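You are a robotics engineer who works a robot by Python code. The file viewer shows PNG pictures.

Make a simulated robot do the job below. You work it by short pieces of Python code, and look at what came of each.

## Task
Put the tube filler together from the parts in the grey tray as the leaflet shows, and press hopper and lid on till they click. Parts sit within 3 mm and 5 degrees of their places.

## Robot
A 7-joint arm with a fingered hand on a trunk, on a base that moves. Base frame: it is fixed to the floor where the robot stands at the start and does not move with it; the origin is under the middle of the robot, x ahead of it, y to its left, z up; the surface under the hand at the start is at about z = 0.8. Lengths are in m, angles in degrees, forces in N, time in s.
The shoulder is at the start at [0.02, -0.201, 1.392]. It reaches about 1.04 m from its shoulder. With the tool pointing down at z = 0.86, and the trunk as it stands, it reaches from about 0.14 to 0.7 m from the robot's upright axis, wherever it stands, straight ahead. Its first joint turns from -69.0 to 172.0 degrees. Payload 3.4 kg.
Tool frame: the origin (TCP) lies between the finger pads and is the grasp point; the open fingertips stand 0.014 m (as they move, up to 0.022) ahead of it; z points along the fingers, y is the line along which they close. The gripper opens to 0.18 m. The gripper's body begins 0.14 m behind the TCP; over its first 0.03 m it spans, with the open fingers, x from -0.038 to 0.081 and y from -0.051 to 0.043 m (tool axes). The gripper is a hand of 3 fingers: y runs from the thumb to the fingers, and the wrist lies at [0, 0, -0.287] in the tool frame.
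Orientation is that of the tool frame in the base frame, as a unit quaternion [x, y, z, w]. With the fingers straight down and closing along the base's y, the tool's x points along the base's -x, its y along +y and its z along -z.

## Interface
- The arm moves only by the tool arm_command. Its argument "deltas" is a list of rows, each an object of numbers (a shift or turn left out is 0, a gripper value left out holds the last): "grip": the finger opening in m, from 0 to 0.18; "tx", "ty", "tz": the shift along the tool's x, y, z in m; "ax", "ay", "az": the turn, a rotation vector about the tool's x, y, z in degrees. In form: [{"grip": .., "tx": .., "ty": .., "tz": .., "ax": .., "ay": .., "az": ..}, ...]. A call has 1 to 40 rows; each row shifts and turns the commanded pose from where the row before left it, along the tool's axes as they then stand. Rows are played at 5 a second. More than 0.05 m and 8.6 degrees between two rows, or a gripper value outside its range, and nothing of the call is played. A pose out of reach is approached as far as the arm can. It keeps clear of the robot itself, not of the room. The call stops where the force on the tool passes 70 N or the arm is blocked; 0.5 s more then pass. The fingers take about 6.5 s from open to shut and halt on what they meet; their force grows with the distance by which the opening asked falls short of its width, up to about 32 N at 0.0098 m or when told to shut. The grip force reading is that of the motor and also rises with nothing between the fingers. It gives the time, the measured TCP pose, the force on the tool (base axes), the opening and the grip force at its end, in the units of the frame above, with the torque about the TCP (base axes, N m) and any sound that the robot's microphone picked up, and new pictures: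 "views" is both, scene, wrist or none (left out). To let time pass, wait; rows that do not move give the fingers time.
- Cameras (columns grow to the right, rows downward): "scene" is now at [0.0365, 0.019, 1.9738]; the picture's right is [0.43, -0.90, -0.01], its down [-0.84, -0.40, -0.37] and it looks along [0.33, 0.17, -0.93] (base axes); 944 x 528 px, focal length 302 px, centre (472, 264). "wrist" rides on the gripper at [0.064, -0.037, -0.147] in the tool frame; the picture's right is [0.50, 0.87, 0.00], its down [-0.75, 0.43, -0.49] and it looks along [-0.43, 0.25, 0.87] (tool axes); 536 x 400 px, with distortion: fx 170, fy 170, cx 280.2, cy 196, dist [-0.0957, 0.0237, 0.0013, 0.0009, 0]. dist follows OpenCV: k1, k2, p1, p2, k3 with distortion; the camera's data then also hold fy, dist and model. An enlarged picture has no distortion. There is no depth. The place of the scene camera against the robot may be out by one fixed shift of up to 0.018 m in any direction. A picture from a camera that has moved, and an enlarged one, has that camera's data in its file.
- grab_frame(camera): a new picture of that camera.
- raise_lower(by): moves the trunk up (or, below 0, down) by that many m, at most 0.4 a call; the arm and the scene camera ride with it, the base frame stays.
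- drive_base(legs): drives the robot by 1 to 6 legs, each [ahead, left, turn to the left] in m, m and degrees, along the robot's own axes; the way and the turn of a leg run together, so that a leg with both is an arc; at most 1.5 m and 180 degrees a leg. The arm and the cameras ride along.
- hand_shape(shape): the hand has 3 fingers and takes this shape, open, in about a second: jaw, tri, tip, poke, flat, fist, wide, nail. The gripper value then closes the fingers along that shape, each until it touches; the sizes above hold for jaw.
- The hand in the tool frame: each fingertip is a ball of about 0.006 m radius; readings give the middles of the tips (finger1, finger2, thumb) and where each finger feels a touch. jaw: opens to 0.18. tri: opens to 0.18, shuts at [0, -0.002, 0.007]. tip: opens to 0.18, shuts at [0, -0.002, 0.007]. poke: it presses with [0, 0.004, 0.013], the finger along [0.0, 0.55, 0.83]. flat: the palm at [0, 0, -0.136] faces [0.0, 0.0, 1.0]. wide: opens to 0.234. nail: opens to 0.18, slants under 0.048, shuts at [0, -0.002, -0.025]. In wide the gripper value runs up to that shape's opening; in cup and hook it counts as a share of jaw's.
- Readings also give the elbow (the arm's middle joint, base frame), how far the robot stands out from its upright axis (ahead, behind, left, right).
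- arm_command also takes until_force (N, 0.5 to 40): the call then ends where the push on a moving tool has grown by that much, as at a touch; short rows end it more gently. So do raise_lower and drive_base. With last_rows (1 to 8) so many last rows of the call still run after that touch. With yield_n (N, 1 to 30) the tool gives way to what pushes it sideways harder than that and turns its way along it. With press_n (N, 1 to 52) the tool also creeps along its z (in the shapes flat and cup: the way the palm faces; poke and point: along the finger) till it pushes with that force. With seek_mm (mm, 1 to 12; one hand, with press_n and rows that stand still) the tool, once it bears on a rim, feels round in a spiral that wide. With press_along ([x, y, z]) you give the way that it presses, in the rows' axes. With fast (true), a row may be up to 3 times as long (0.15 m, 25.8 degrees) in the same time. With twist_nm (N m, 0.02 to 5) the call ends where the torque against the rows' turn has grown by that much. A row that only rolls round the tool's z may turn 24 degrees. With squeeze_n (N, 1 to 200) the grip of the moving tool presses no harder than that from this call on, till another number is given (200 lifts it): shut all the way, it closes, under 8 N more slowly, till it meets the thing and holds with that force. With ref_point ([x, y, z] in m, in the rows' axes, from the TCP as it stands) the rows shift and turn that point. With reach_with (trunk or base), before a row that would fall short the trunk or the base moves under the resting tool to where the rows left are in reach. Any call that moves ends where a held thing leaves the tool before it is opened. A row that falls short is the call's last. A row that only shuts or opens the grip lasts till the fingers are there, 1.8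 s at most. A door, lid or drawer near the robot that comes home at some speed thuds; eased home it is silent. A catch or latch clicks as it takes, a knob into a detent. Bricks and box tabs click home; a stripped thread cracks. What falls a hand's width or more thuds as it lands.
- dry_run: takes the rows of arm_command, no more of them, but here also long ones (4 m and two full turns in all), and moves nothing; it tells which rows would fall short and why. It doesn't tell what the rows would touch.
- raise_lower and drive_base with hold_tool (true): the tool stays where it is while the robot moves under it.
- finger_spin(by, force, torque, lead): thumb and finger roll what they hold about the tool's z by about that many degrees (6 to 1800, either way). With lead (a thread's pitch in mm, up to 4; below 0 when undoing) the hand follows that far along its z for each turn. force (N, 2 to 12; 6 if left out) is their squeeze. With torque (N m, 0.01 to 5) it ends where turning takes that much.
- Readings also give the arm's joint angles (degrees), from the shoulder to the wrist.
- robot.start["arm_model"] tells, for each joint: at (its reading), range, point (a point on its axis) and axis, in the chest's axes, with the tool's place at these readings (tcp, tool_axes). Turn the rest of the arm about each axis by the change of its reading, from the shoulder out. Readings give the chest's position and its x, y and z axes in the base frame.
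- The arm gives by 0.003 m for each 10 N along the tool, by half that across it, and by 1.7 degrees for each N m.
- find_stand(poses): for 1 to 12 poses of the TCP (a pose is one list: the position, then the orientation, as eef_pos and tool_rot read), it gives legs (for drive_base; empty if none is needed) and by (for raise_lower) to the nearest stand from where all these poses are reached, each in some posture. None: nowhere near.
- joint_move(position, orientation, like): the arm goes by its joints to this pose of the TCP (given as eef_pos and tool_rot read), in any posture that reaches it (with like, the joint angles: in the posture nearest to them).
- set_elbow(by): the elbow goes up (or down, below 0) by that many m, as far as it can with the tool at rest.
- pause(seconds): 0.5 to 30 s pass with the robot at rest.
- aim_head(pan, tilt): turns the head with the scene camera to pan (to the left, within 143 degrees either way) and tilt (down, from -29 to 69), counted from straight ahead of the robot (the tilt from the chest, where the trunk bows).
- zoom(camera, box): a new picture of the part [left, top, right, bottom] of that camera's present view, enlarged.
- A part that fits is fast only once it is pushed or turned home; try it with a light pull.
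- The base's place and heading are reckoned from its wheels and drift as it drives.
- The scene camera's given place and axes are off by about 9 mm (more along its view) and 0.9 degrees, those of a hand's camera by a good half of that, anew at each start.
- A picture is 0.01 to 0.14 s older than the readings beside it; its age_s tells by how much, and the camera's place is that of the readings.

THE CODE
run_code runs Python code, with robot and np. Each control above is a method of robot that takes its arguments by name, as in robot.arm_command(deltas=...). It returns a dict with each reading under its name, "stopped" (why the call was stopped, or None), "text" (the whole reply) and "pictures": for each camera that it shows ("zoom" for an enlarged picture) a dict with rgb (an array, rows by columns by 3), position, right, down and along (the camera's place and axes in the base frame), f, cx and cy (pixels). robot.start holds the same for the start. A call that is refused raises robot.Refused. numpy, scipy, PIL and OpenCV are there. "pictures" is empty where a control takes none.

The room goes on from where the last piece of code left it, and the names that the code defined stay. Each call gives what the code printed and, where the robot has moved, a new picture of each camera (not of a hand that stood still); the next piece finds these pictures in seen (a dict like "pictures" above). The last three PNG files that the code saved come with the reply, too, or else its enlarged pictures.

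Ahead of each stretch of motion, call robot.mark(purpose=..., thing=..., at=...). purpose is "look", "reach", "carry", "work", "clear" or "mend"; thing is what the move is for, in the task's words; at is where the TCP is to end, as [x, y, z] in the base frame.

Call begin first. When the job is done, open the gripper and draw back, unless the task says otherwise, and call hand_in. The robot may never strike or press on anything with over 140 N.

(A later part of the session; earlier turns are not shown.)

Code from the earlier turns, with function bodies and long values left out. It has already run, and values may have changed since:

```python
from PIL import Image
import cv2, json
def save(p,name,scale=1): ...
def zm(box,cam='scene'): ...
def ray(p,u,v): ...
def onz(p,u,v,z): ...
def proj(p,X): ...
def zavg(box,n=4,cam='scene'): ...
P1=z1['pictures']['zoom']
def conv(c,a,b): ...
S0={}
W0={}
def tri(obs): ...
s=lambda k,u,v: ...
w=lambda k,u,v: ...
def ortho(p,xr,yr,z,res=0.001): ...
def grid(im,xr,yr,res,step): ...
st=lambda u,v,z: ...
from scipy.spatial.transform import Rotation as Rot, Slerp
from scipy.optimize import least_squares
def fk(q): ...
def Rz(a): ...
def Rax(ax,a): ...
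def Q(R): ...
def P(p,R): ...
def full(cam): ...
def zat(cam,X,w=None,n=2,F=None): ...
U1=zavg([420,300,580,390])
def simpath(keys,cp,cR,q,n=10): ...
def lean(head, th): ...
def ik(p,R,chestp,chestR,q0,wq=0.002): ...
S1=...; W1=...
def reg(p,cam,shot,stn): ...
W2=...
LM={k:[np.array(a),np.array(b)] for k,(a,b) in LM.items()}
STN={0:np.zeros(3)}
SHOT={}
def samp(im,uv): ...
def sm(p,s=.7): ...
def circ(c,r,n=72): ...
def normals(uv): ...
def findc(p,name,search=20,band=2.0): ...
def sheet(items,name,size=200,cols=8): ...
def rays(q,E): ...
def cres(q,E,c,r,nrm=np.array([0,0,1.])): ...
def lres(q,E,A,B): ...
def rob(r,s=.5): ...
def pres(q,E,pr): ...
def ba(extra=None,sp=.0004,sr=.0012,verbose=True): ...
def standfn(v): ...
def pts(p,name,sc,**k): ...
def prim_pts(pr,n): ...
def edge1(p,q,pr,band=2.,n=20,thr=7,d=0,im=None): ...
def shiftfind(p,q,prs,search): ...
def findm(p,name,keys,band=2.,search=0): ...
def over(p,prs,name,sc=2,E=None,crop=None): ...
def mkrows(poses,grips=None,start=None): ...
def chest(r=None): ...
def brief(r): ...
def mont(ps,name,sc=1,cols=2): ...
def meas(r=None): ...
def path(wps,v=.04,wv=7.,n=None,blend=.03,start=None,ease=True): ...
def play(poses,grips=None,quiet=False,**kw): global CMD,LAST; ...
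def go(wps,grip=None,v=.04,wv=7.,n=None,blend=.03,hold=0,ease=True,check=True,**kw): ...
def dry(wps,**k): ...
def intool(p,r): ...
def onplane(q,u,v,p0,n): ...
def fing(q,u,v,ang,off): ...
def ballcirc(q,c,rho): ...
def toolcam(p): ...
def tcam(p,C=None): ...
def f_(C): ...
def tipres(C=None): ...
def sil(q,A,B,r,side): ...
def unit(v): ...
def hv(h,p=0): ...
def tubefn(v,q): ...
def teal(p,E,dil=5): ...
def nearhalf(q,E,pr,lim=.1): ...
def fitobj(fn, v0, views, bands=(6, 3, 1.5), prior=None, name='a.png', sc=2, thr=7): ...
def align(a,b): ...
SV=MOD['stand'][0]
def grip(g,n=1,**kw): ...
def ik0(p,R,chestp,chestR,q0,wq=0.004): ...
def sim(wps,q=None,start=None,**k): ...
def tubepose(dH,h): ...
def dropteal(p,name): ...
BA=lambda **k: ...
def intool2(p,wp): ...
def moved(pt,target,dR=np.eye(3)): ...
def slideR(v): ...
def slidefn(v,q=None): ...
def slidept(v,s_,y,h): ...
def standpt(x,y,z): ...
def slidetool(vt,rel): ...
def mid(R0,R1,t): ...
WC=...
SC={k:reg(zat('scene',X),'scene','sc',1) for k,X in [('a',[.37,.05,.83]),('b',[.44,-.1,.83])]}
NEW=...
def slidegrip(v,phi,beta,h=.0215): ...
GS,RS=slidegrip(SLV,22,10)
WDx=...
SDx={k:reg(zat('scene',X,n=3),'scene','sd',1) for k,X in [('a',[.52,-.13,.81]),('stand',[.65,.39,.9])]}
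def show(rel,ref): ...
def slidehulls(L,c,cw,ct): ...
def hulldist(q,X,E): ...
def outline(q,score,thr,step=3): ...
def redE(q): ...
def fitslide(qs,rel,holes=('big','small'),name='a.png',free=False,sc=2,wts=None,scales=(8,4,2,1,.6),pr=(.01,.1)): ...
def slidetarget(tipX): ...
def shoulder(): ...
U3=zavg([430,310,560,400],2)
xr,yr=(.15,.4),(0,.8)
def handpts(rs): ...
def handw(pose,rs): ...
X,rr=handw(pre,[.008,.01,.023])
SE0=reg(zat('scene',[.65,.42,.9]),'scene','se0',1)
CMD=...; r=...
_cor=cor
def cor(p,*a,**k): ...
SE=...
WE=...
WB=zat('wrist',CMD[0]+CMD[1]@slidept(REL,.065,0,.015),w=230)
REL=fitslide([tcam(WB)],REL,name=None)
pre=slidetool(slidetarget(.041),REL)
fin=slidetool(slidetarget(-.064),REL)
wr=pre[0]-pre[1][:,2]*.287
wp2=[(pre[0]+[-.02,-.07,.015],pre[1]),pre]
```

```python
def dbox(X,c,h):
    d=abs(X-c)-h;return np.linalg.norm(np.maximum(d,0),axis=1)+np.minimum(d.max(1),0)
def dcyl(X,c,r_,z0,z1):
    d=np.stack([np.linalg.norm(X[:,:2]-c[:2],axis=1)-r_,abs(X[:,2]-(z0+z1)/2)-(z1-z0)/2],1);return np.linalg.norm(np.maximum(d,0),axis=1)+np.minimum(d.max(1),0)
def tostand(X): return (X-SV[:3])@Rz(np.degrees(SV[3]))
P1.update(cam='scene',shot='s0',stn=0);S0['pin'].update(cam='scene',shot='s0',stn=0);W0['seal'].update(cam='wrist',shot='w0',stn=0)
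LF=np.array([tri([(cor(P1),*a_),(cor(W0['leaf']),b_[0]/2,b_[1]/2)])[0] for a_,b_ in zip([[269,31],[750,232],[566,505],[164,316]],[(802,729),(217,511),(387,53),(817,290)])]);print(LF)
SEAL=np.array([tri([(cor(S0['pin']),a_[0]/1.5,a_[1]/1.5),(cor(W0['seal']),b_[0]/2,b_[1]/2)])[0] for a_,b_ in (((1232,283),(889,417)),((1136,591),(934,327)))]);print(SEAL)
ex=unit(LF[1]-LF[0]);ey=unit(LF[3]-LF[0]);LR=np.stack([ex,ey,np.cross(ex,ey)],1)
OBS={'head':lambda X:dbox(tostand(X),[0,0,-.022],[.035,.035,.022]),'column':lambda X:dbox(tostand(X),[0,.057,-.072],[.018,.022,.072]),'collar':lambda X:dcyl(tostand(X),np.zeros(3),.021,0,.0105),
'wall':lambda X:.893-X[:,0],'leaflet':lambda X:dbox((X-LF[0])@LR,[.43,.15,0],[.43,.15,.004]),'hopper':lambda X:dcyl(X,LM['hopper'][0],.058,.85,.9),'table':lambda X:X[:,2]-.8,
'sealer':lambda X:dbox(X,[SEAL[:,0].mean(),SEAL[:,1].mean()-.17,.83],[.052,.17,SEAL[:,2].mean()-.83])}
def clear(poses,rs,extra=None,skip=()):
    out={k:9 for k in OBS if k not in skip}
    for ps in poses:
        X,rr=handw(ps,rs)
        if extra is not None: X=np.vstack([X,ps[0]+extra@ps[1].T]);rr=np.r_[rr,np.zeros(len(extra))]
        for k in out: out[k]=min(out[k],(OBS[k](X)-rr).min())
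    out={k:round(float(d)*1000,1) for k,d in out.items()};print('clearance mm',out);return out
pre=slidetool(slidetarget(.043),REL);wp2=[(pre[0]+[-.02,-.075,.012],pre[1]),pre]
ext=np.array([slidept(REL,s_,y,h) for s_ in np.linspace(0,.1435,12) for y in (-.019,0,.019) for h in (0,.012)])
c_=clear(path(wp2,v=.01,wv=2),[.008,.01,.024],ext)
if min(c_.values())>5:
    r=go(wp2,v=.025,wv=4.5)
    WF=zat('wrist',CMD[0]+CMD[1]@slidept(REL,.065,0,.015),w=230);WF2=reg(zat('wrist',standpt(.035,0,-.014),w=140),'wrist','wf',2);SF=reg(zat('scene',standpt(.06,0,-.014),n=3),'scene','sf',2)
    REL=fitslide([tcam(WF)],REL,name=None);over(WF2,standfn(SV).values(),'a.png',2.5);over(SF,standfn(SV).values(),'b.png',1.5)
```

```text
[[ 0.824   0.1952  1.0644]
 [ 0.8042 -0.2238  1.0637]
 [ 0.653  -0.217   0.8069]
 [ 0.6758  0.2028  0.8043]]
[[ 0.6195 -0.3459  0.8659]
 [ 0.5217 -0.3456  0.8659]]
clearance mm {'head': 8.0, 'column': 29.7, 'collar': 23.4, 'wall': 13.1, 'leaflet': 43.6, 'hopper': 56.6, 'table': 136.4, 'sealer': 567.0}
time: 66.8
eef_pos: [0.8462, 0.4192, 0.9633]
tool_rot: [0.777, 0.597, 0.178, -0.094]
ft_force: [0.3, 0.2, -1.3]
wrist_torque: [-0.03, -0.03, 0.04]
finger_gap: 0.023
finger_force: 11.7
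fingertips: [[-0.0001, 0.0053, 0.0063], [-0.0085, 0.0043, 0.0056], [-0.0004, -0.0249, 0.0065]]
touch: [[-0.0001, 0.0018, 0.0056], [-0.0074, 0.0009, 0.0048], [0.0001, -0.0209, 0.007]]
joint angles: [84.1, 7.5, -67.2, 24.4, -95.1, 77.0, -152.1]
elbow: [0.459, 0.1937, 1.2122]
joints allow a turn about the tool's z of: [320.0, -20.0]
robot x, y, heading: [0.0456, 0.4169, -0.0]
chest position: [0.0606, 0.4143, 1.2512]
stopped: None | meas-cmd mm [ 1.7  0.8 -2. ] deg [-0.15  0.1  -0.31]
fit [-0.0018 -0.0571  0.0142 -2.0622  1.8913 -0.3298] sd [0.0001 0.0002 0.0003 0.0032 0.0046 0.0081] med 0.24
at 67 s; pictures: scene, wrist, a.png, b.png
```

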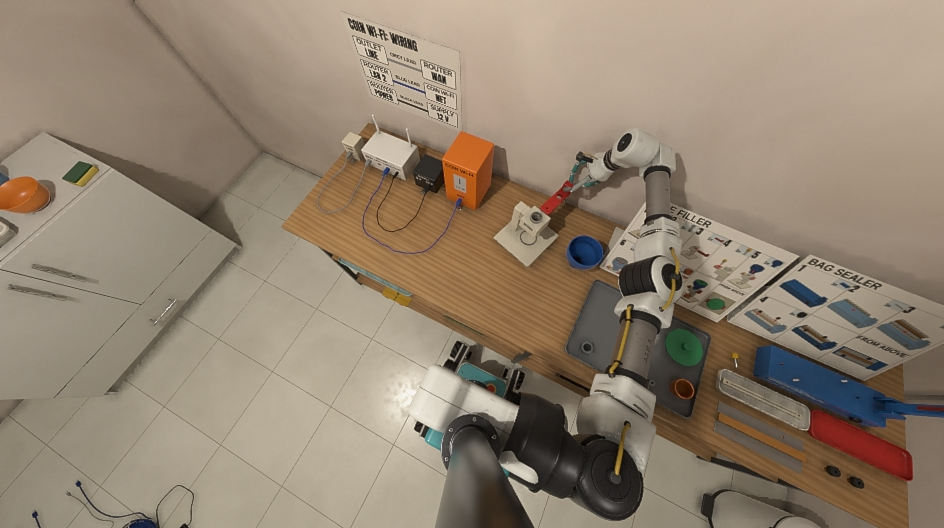

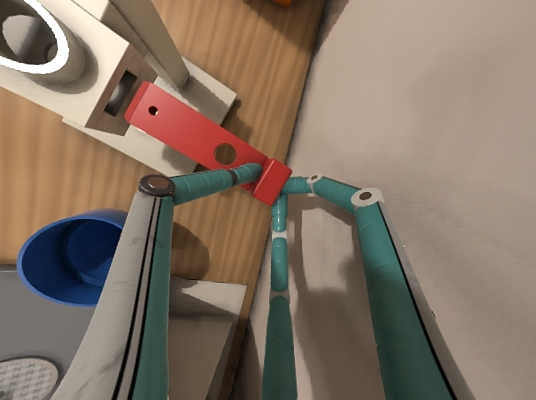

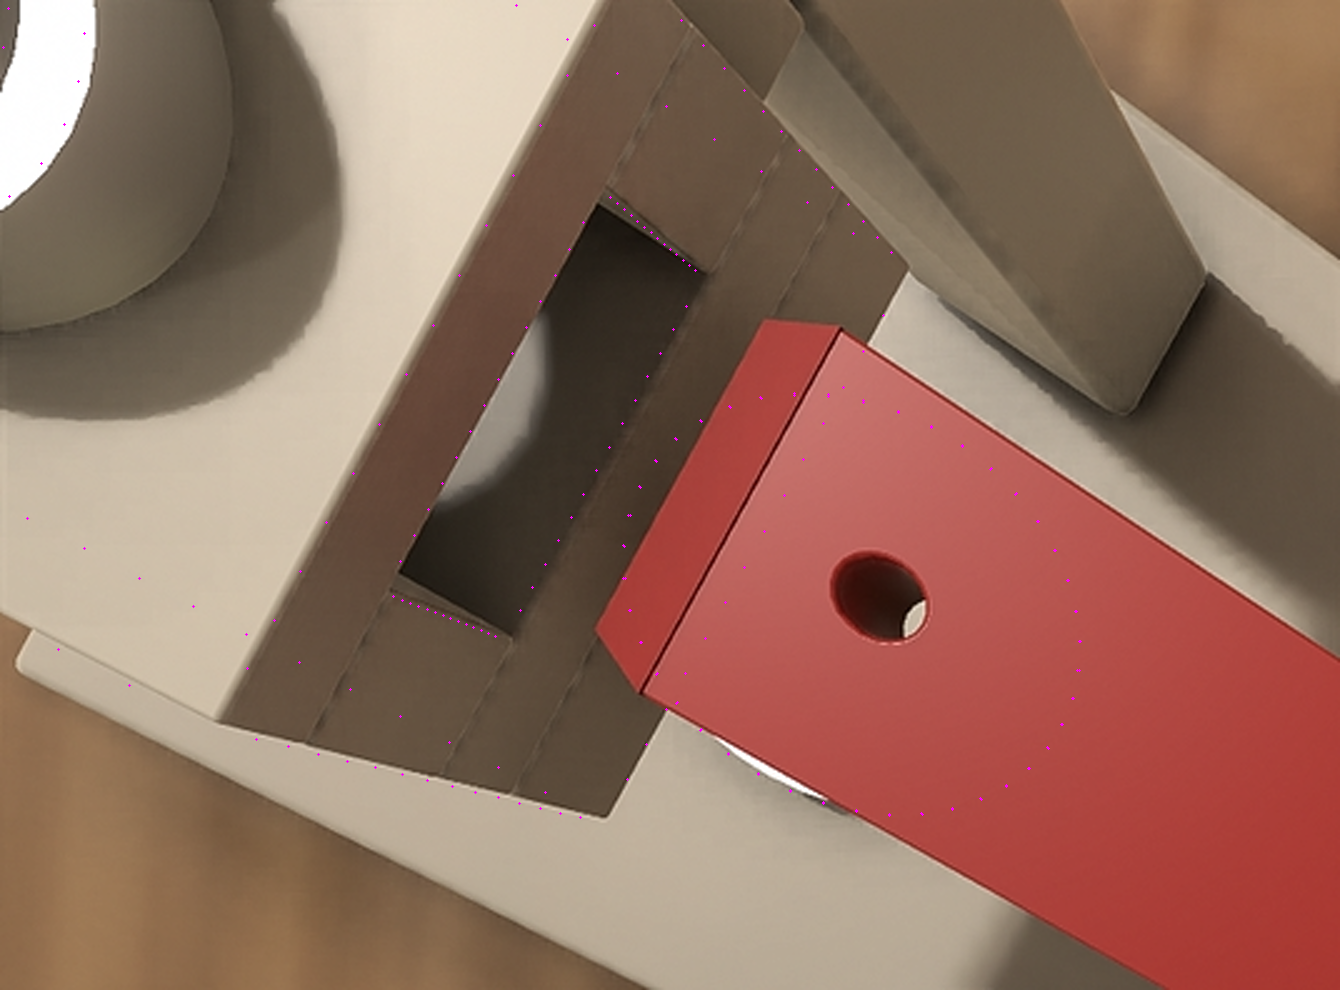

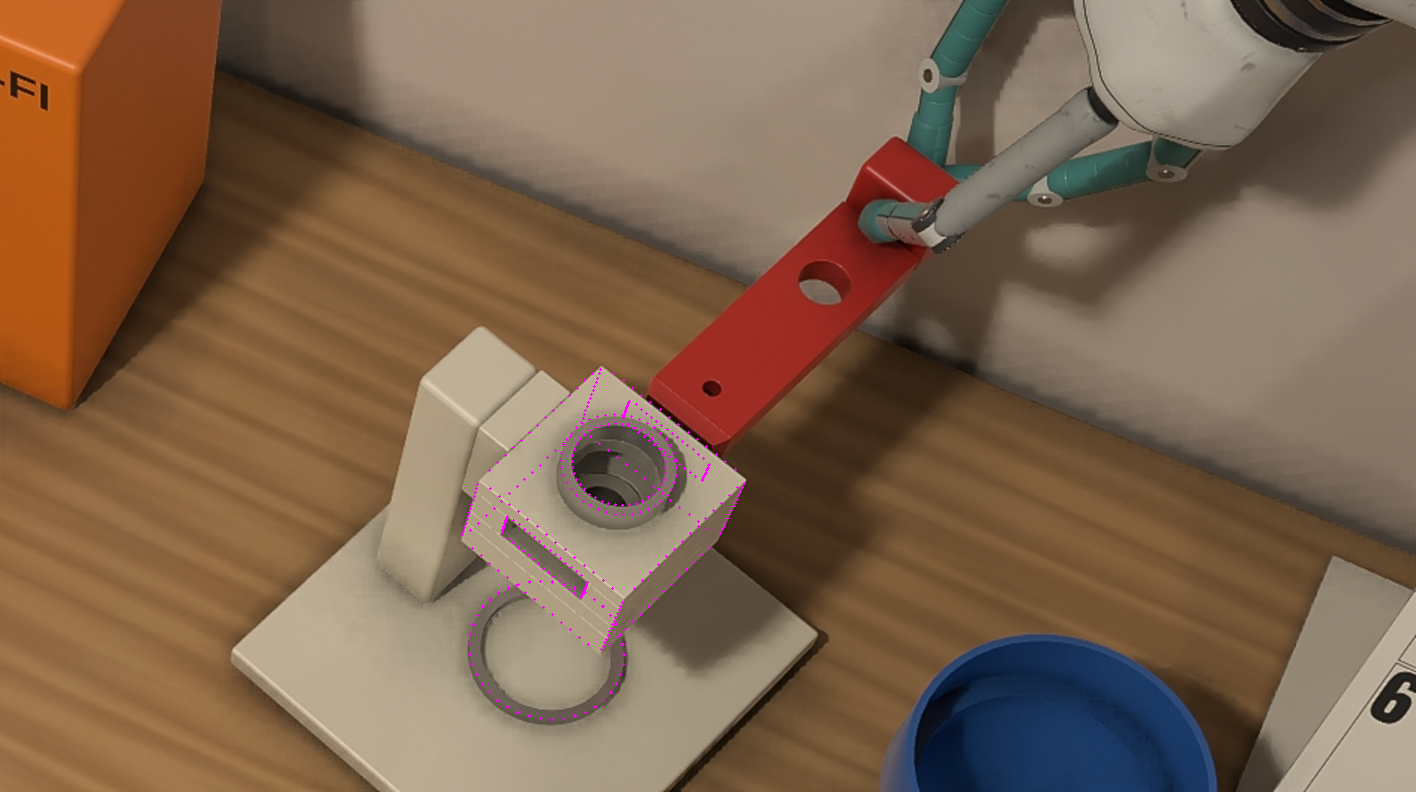

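```python
SV[15]=.028
def local(ps,sp=.002,sr=.002):
    s_=ps[0]['shot'];SHOT[s_]=np.zeros(6);D=standfn(SV)
    def f(x):
        SHOT[s_][:]=x;return np.concatenate([rob(pres(cor(p),E,D[k]),1.) for p in ps for k,E in p['edges']['stand'].items()]+[x/np.r_[[sp]*3,[sr]*3]])
    r=least_squares(f,np.zeros(6),x_scale=.001);f(r.x);print(s_,(r.x*1000).round(1),'med',np.median(abs(r.fun)).round(2))
pts(WF2,'stand',2.5,FR0=(216,720),FR1=(306,742),FR2=(440,775),FR3=(510,793),FR4=(606,818),BR4=(909,270),BR1=(692,24),BR2=(789,132),sFR1=(389,592),sFR2=(513,639),sBR1=(606,187),sBR2=(709,271))
local([WF2],sr=.001);findm(WF2,'stand',['vFR','tR'],band=2);local([WF2],sr=.001)
findm(SF,'stand',['ci','co','tF','tR','tL','shL1'],search=3);local([SF]);WF.update(shot='wf',stn=2)
def worldrel(rel,pose=None): t_,R_=pose or CMD;return np.r_[t_+R_@rel[:3],Rot.from_matrix(R_@slideR(rel)).as_rotvec()]
def rep(vs): print('tip in stand frame',(tostand(slidept(vs,.1435,0,.006)[None])[0]*1000).round(1),'slot z',(-(SV[6]+SV[7])/2*1000).round(1),'rpy',Rot.from_matrix(slideR(slidetarget(0)).T@slideR(vs)).as_rotvec(degrees=True).round(2))
rep(fitslide([cor(WF)],worldrel(REL),name=None));VS=fitslide([cor(WF),cor(SF)],worldrel(REL),scales=(3,1,.6,.5));rep(VS)
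```

```text
wf [ 0.2  0.9 -0.7  0.1  0.  -0.1] med 0.54
wf [-0.1  0.5 -0.3  0.1  0.1 -0.1] med 0.27
sf [ 0.2 -0.4  0.1  0.2 -0.1  0.1] med 0.16
fit [ 0.7933  0.4377  0.9445  0.0152 -0.0135  2.8015] sd [0.0002 0.0001 0.0003 0.0066 0.0086 0.0013] med 0.24
tip in stand frame [ 44.4   1.9 -16.9] slot z -14.0 rpy [-0.44 -0.7  -0.29]
fit [ 0.7936  0.4376  0.9449  0.0192 -0.015   2.8012] sd [0.0001 0.     0.0002 0.0051 0.0078 0.0011] med 0.21
tip in stand frame [ 44.8   1.9 -16.3] slot z -14.0 rpy [-0.47 -0.86 -0.31]
at 67 s; pictures: a.png
```

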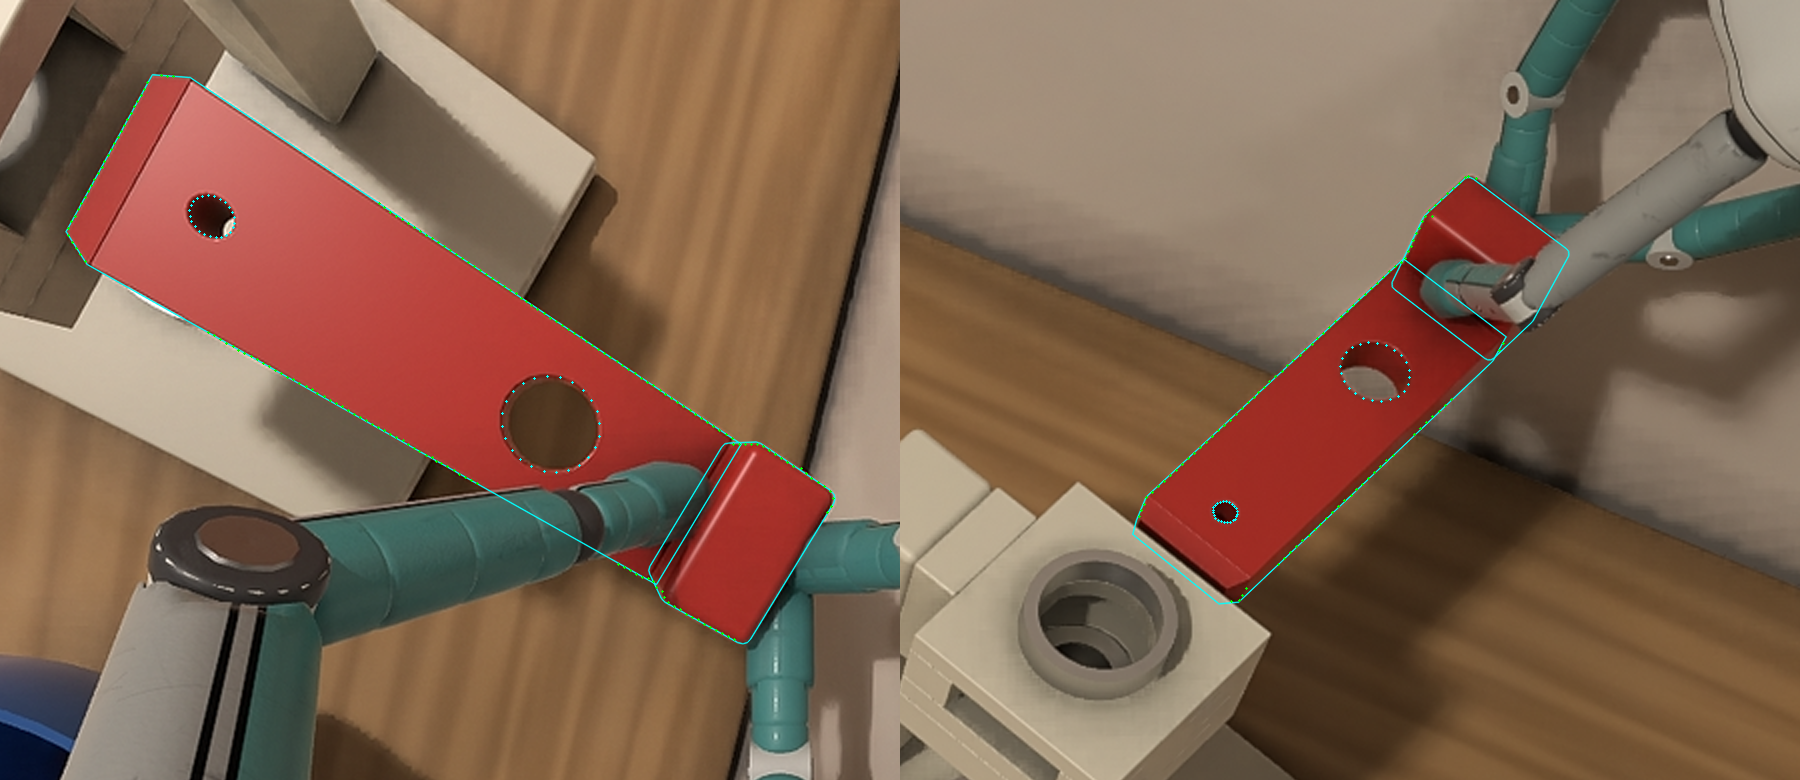

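```python
t_,R_=CMD;RELc=np.r_[R_.T@(VS[:3]-t_),Rot.from_matrix(R_.T@slideR(VS)).as_rotvec()]
for X_ in (-.055,-.06,-.065,-.074): print(X_,end=' ');clear([slidetool(slidetarget(X_),REL)],[.008,.01,.025],skip=('wall','leaflet','hopper','table','sealer'))
robot.mark(purpose='work',thing='slide',at=slidetool(slidetarget(-.06),RELc)[0].tolist())
ps=path([slidetool(slidetarget(.0385),RELc),slidetool(slidetarget(.022),RELc)],v=.003,wv=.5,blend=.002,ease=False)
ps+=path([slidetool(slidetarget(-.06),RELc)],v=.005,start=ps[-1],ease=False)
r=play(ps,until_force=2.5)
WG=zat('wrist',CMD[0]+CMD[1]@slidept(REL,.055,0,.015),w=230);reg(WG,'wrist','wg',2);SG=reg(zat('scene',standpt(0,0,-.014),n=3),'scene','sg',2)
over(WG,standfn(SV).values(),'a.png',2);over(SG,standfn(SV).values(),'b.png',1.5)
```

```text
-0.055 clearance mm {'head': 12.3, 'column': 45.1, 'collar': 15.8}
-0.06 clearance mm {'head': 8.6, 'column': 42.0, 'collar': 12.1}
-0.065 clearance mm {'head': 5.0, 'column': 39.0, 'collar': 8.5}
-0.074 clearance mm {'head': -1.4, 'column': 33.9, 'collar': 2.1}
time: 73.0
eef_pos: [0.7449, 0.4535, 0.9677]
tool_rot: [0.773, 0.602, 0.179, -0.086]
ft_force: [0.8, -1.0, -2.2]
wrist_torque: [-0.01, -0.03, 0.0]
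finger_gap: 0.0227
finger_force: 11.8
fingertips: [[0.0009, 0.005, 0.0058], [-0.0085, 0.0043, 0.0056], [-0.0006, -0.0239, 0.0069]]
touch: [[0.0001, 0.002, 0.0063], [-0.0082, 0.0007, 0.0048], [-0.0001, -0.0214, 0.0068]]
joint angles: [79.6, 21.1, -70.3, 63.7, -98.1, 77.2, -127.0]
elbow: [0.4377, 0.1078, 1.1833]
joints allow a turn about the tool's z of: [300.0, -40.0]
robot x, y, heading: [0.0456, 0.4169, -0.0]
chest position: [0.0596, 0.4129, 1.253]
stopped in row 26: the force on the tool changed by as much as was asked; the commanded pose now lies on the row's line, as far along as the tool got
stopped: stopped in row 26: the force on the tool changed by as much as was asked; the commanded pose now lies on the row's line, as far along as the tool got | meas-cmd mm [0. 0. 0.] deg [-0.12 -0.01 -0.07]
at 73 s; pictures: scene, wrist, a.png, b.png
```

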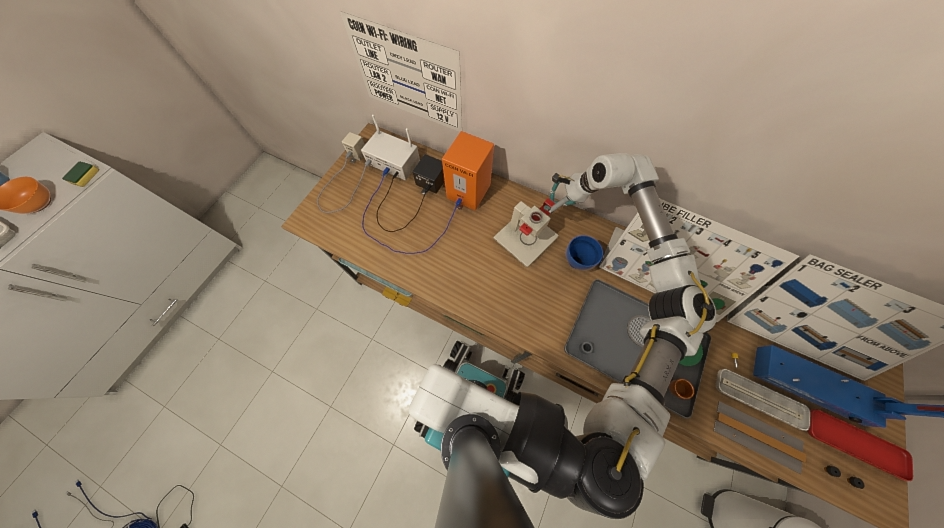

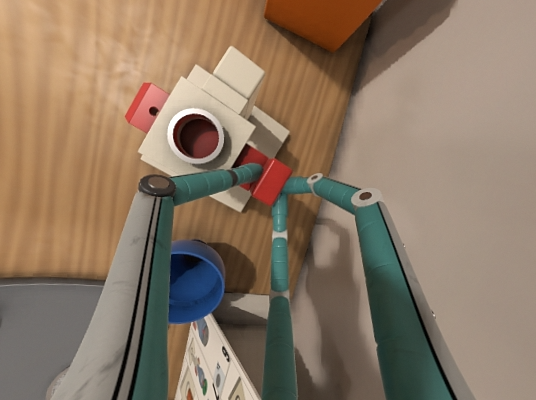

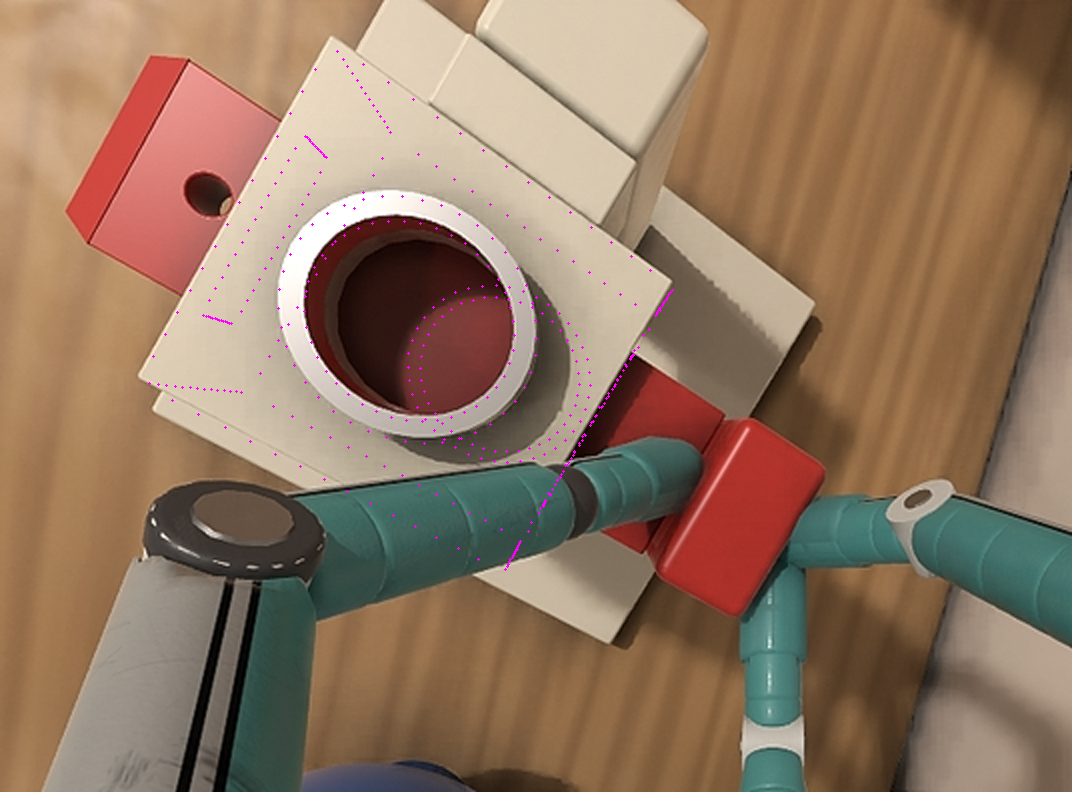

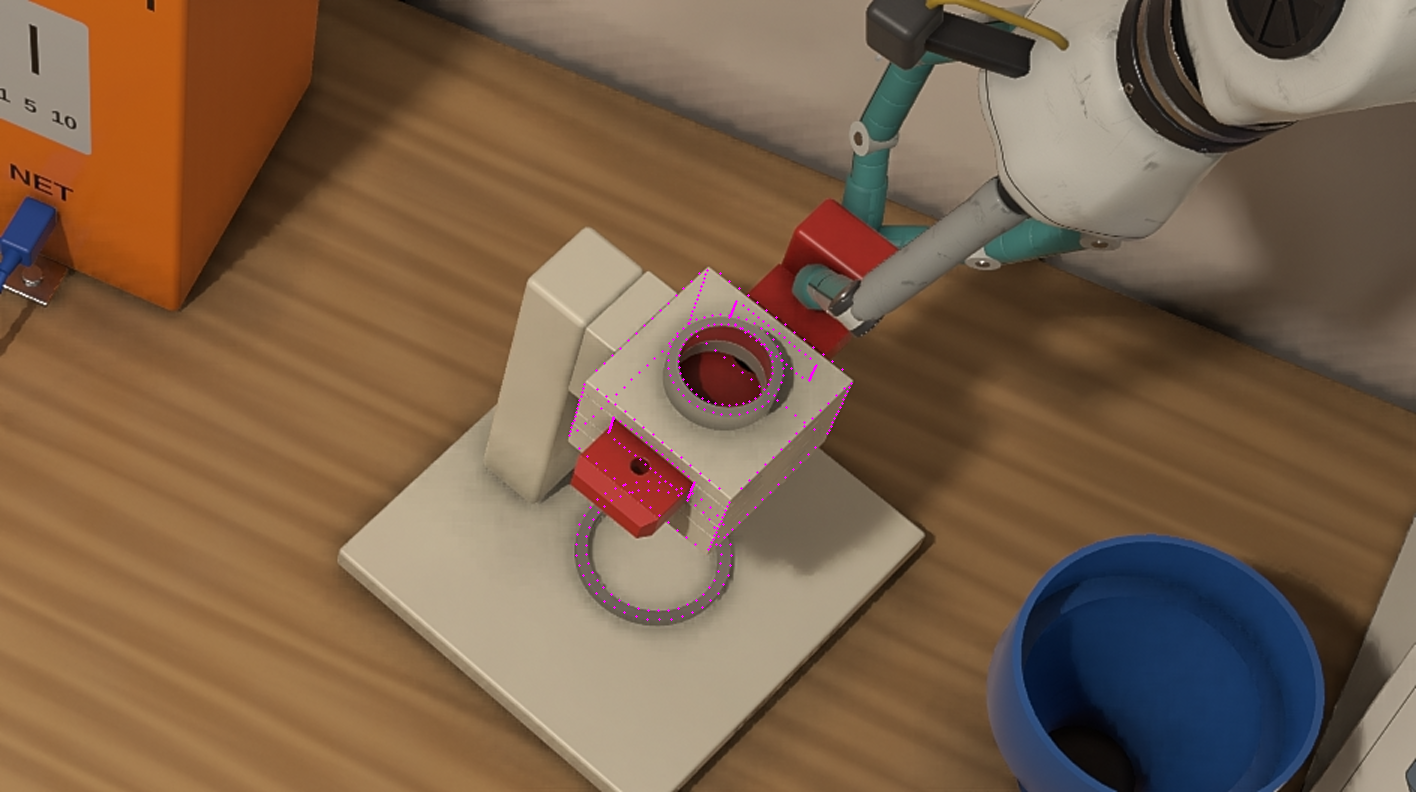

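```python
def slideX(ps):
    out=[]
    for p in ps:
        q=cor(p);best=None;im=sm(p,.8)
        for X_ in np.arange(-.082,-.05,.0003):
            u=proj(q,circ(standpt(X_+.0185,0,-SV[7]+.012),.0035,36));N=normals(u);s_=np.sqrt(np.linalg.norm(samp(im,u+N)-samp(im,u-N),axis=-1)).mean()
            if best is None or s_>best[0]: best=(s_,X_)
        pr=('c',standpt(best[1]+.0185,0,-SV[7]+.012),.0035);d=shiftfind(p,q,[pr],5);E=edge1(p,q,pr,1.5,d=d)
        c_=least_squares(lambda x:rob(cres(q,E,pr[1]+[x[0],x[1],0],.0035)),[0,0],x_scale=.001).x
        out.append(tostand((pr[1]+[c_[0],c_[1],0])[None])[0])
    print('pin hole in stand frame mm',(np.array(out)*1000).round(1).tolist());return np.mean(out,0)
findm(WG,'stand',['ci','co','tL','tB'],search=5);local([WG]);findm(SG,'stand',['ci','co','tF','tL'],search=3);local([SG])
hx=slideX([WG,SG])[0];ux=standpt(1,0,0)-standpt(0,0,0);uy=standpt(0,1,0)-standpt(0,0,0)
r=go([(CMD[0]+ux*(-.0545-hx),CMD[1])],v=.002,ease=False,hold=2,until_force=3)
WH=reg(zat('wrist',CMD[0]+CMD[1]@slidept(REL,.055,0,.015),w=230),'wrist','wh',2);SH=reg(zat('scene',standpt(0,0,-.014),n=3),'scene','sh',2)
findm(WH,'stand',['ci','co','tL','tB'],search=8);local([WH]);findm(SH,'stand',['ci','co','tF','tL'],search=4);local([SH]);slideX([WH,SH]);save(WH,'a.png',2)
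```

```text
wg [ 0.2  1.  -0.1 -0.3  0.  -0.3] med 0.14
sg [ 0.1 -0.3  0.   0.4  0.  -0. ] med 0.13
pin hole in stand frame mm [[-43.3, -0.4, -8.7], [-42.9, -0.3, -8.7]]
time: 75.0
eef_pos: [0.735, 0.457, 0.968]
tool_rot: [0.773, 0.602, 0.179, -0.086]
ft_force: [1.7, -0.5, -4.0]
mean force: [2.23, -0.74, -4.18]
wrist_torque: [-0.05, -0.08, 0.0]
finger_gap: 0.0223
finger_force: 12.1
fingertips: [[0.0009, 0.005, 0.0058], [-0.0085, 0.0043, 0.0056], [-0.0006, -0.0239, 0.0069]]
touch: [[-0.0001, 0.0019, 0.006], [-0.0083, 0.0009, 0.0048], [-0.0004, -0.0213, 0.007]]
joint angles: [79.4, 21.7, -70.5, 66.2, -98.3, 77.2, -125.1]
elbow: [0.4382, 0.1023, 1.185]
joints allow a turn about the tool's z of: [300.0, -40.0]
robot x, y, heading: [0.0456, 0.4169, -0.0]
chest position: [0.06, 0.4129, 1.253]
stopped: None | meas-cmd mm [ 0.8 -0.2  0.3] deg [-0.12 -0.01 -0.07]
wh [ 1.3 -0.5  0.  -0.5 -0.1  0.3] med 0.16
sh [ 0.2 -0.2  0.2  0.4  0.1 -0.1] med 0.14
pin hole in stand frame mm [[-53.1, 0.3, -8.7], [-52.9, 0.1, -8.7]]
at 75 s; pictures: scene, wrist, a.png
```

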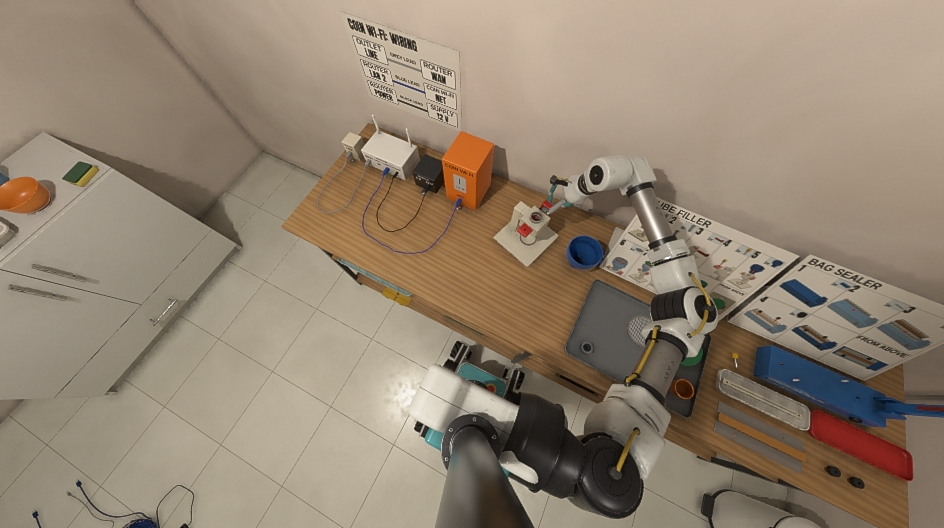

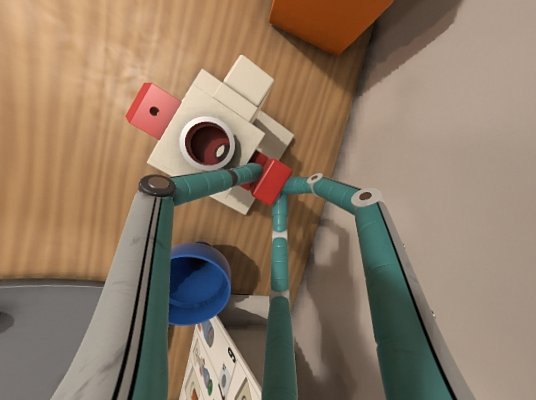

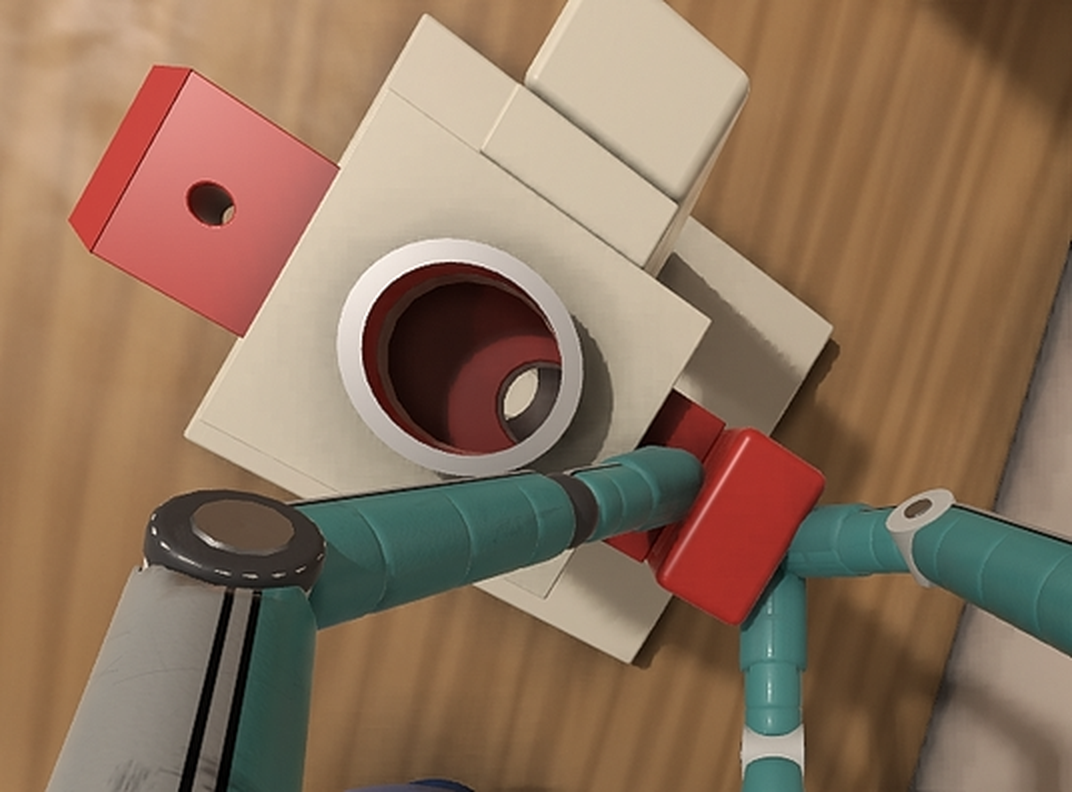

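```python
r=go([(CMD[0]-ux*.0018+[0,0,-.0012],CMD[1])],v=.001,ease=False,hold=2)
WH=reg(zat('wrist',CMD[0]+CMD[1]@slidept(REL,.055,0,.015),w=230),'wrist','wi',2);SH=reg(zat('scene',standpt(0,0,-.014),n=3),'scene','si',2)
findm(WH,'stand',['ci','co','tL','tB'],search=8);local([WH]);findm(SH,'stand',['ci','co','tF','tL'],search=4);local([SH]);slideX([WH,SH])
PD=dict(hl=.016,R=.008,L=.043,r=.003)
def pinfn(v,q):
    F=v[:3];a=unit(v[3:6]);hl,R,L,r=v[6:] if len(v)>6 else PD.values()
    return {'top':('c',F,R-.0003,a),'un':('c',F+a*hl,R-.0003,a),'h1':sil(q,F+a*.001,F+a*(hl-.001),R,1),'h2':sil(q,F+a*.001,F+a*(hl-.001),R,-1),'s1':sil(q,F+a*(hl+.005),F+a*(L-.003),r,1),'s2':sil(q,F+a*(hl+.005),F+a*(L-.003),r,-1),'tip':ballcirc(q,F+a*(L-r),r)}
W0['pin'].update(shot='w0',stn=0);W1['pin'].update(shot='w1',stn=1)
SI=reg(zat('scene',[.55,-.28,.81],w=60,n=3),'scene','si',2)
ims=[]
for p in (W0['pin'],W2['pin'],WDx['pin'],SI):
    u=proj(cor(p),[.552,-.287,.808])[0];h=cor(p)['f']/np.linalg.norm(cor(p)['position']-[.552,-.287,.808])*.04;s_=300/h
    ims.append(cv2.warpAffine(p['rgb'],np.array([[s_,0,300-u[0]*s_],[0,s_,300-u[1]*s_]]),(600,600),flags=cv2.INTER_CUBIC));p['crop']=(u,s_)
mont(ims,'a.png',1,2)
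```

```text
time: 76.2
eef_pos: [0.7322, 0.4571, 0.9684]
tool_rot: [0.773, 0.602, 0.179, -0.086]
ft_force: [1.4, -0.3, -3.8]
mean force: [1.18, -0.95, -2.27]
wrist_torque: [0.0, -0.04, -0.02]
finger_gap: 0.0223
finger_force: 11.9
fingertips: [[0.0009, 0.005, 0.0058], [-0.0085, 0.0043, 0.0056], [-0.0006, -0.0239, 0.0069]]
touch: [[-0.0002, 0.0019, 0.006], [-0.0075, 0.0009, 0.005], [0.0004, -0.0206, 0.0072]]
joint angles: [79.3, 21.8, -70.5, 66.6, -98.4, 77.2, -124.8]
elbow: [0.4363, 0.1042, 1.1825]
joints allow a turn about the tool's z of: [300.0, -40.0]
robot x, y, heading: [0.0456, 0.4169, -0.0]
chest position: [0.0596, 0.4129, 1.253]
stopped: None | meas-cmd mm [-0.3 -0.7  1.9] deg [-0.12 -0.01 -0.07]
wi [ 1.6 -0.2  0.7 -0.2 -0.2  0.2] med 0.17
si [ 0.2 -0.2  0.3  0.4 -0.   0.1] med 0.14
pin hole in stand frame mm [[-55.7, -0.0, -8.7], [-55.4, 0.1, -8.7]]
at 76 s; pictures: scene, wrist, a.png
```

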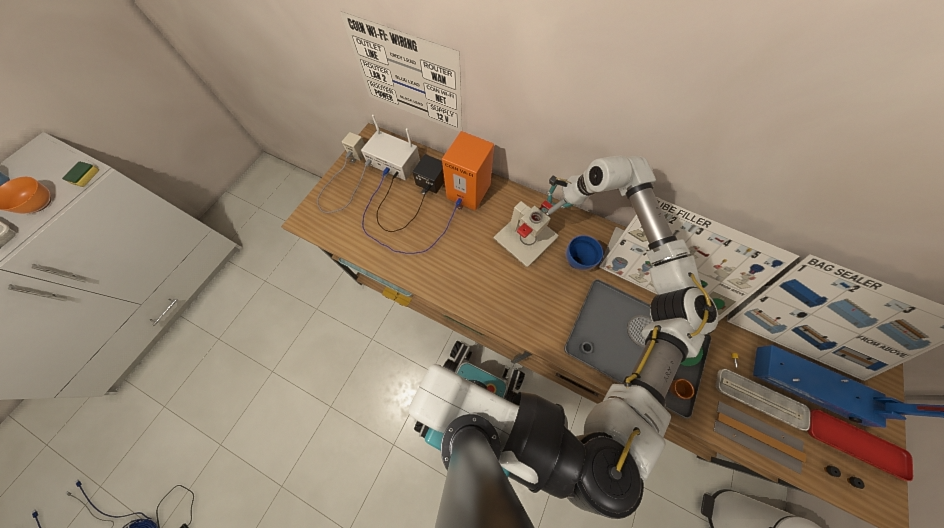

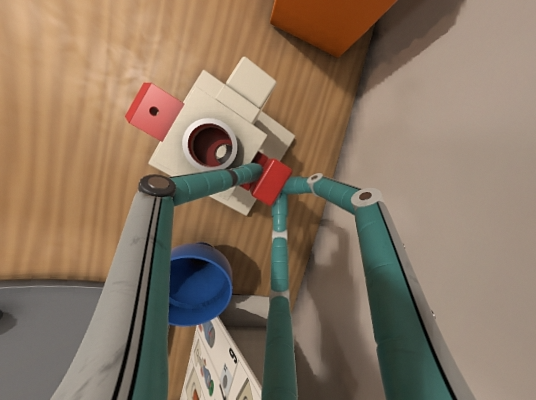

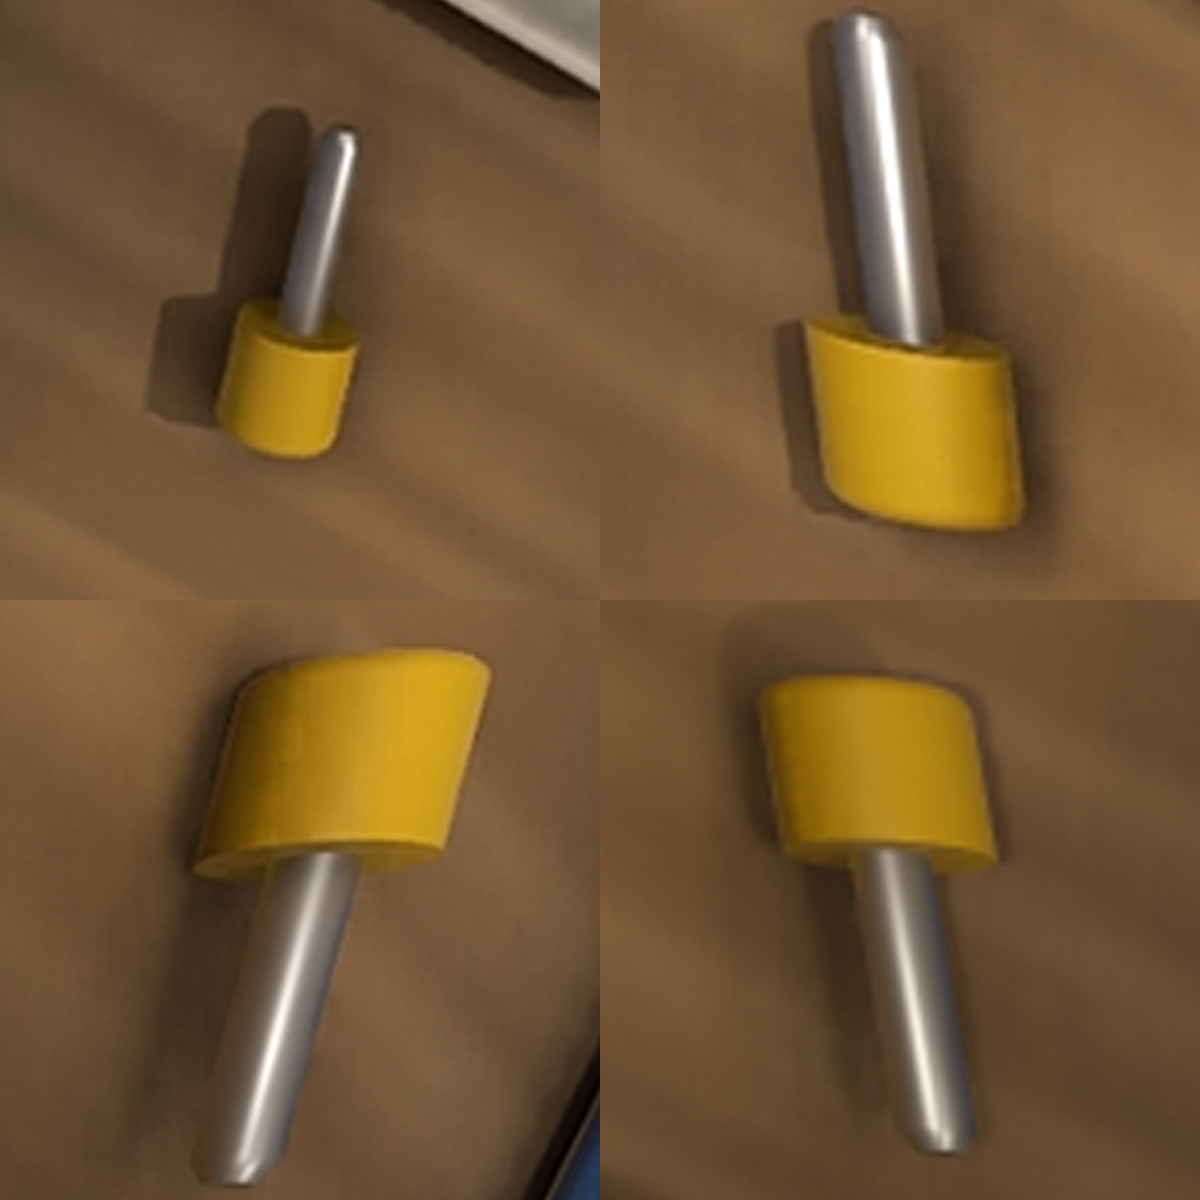

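```python
un=lambda p,x,y:(cor(p),*((np.array([x,y])-300)/p['crop'][1]+p['crop'][0]))
ps_=(W0['pin'],W2['pin'],WDx['pin'],SI)
tp=tri([un(p,*u) for p,u in zip(ps_,[(343,127),(261,14),(232,578),(338,548)])]);uc=tri([un(p,*u) for p,u in zip(ps_,[(300,326),(304,338),(320,256),(290,257)])]);print(tp,uc)
a=unit(tp[0]-uc[0])
v=fitobj(pinfn,np.r_[uc[0]-a*.015,a,.015,.008,.043,.003],[(cor(p),['top<','un>','h1','h2','s1','s2']) for p in ps_],bands=(3,1.5),name=None);PINW=v
robot.mark(purpose='clear',thing='slide',at=(CMD[0]+[0,0,.04]).tolist())
r=go([(CMD[0]+[0,0,.002],CMD[1])],grip=.039,n=5,ease=False,hold=1)
WH=reg(zat('wrist',CMD[0]+CMD[1]@slidept(REL,.055,0,.015),w=230),'wrist','wj',2);SH=reg(zat('scene',standpt(0,0,-.014),n=3),'scene','sj',2)
findm(WH,'stand',['ci','co','tL','tB'],search=8);local([WH]);findm(SH,'stand',['ci','co','tF','tL'],search=4);local([SH]);slideX([WH,SH]);save(WH,'a.png',2)
```

```text
(array([ 0.5286, -0.2933,  0.809 ]), [0.0004, 0.0005, 0.0002, 0.0007]) (array([ 0.5551, -0.2854,  0.8088]), [0.0002, 0.0003, 0.0001, 0.0004])
fit [ 0.5697 -0.281   0.8085 -0.9603 -0.2787  0.0103  0.0149  0.008   0.043   0.0029] sd [0.0001 0.0001 0.0001 0.048  0.0148 0.0065 0.0001 0.     0.05   0.    ] med 0.28
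time: 78.6
eef_pos: [0.7352, 0.4559, 0.9723]
tool_rot: [0.773, 0.602, 0.181, -0.086]
ft_force: [7.7, -2.5, 3.4]
wrist_torque: [-0.02, 0.0, 0.0]
finger_gap: 0.0464
finger_force: 0.1
fingertips: [[0.0218, 0.0131, 0.0079], [-0.0213, 0.0127, 0.0062], [-0.0001, -0.033, 0.0071]]
touch: [-, -, [-0.0043, -0.0373, 0.0107]]
joint angles: [79.6, 21.7, -70.3, 66.3, -98.3, 77.3, -124.8]
elbow: [0.437, 0.1017, 1.1849]
joints allow a turn about the tool's z of: [300.0, -40.0]
robot x, y, heading: [0.0456, 0.4169, -0.0]
chest position: [0.0611, 0.4122, 1.2513]
stopped: None | meas-cmd mm [ 2.7 -1.9  3.8] deg [ 0.02 -0.19 -0.09]
wj [ 0.9  0.4  0.8 -0.2  0.6 -0.2] med 0.16
sj [ 0.1  0.1 -0.1  0.5  0.2 -0.1] med 0.16
pin hole in stand frame mm [[-56.0, -0.8, -8.7], [-55.5, -0.8, -8.7]]
at 79 s; pictures: scene, wrist, a.png
```

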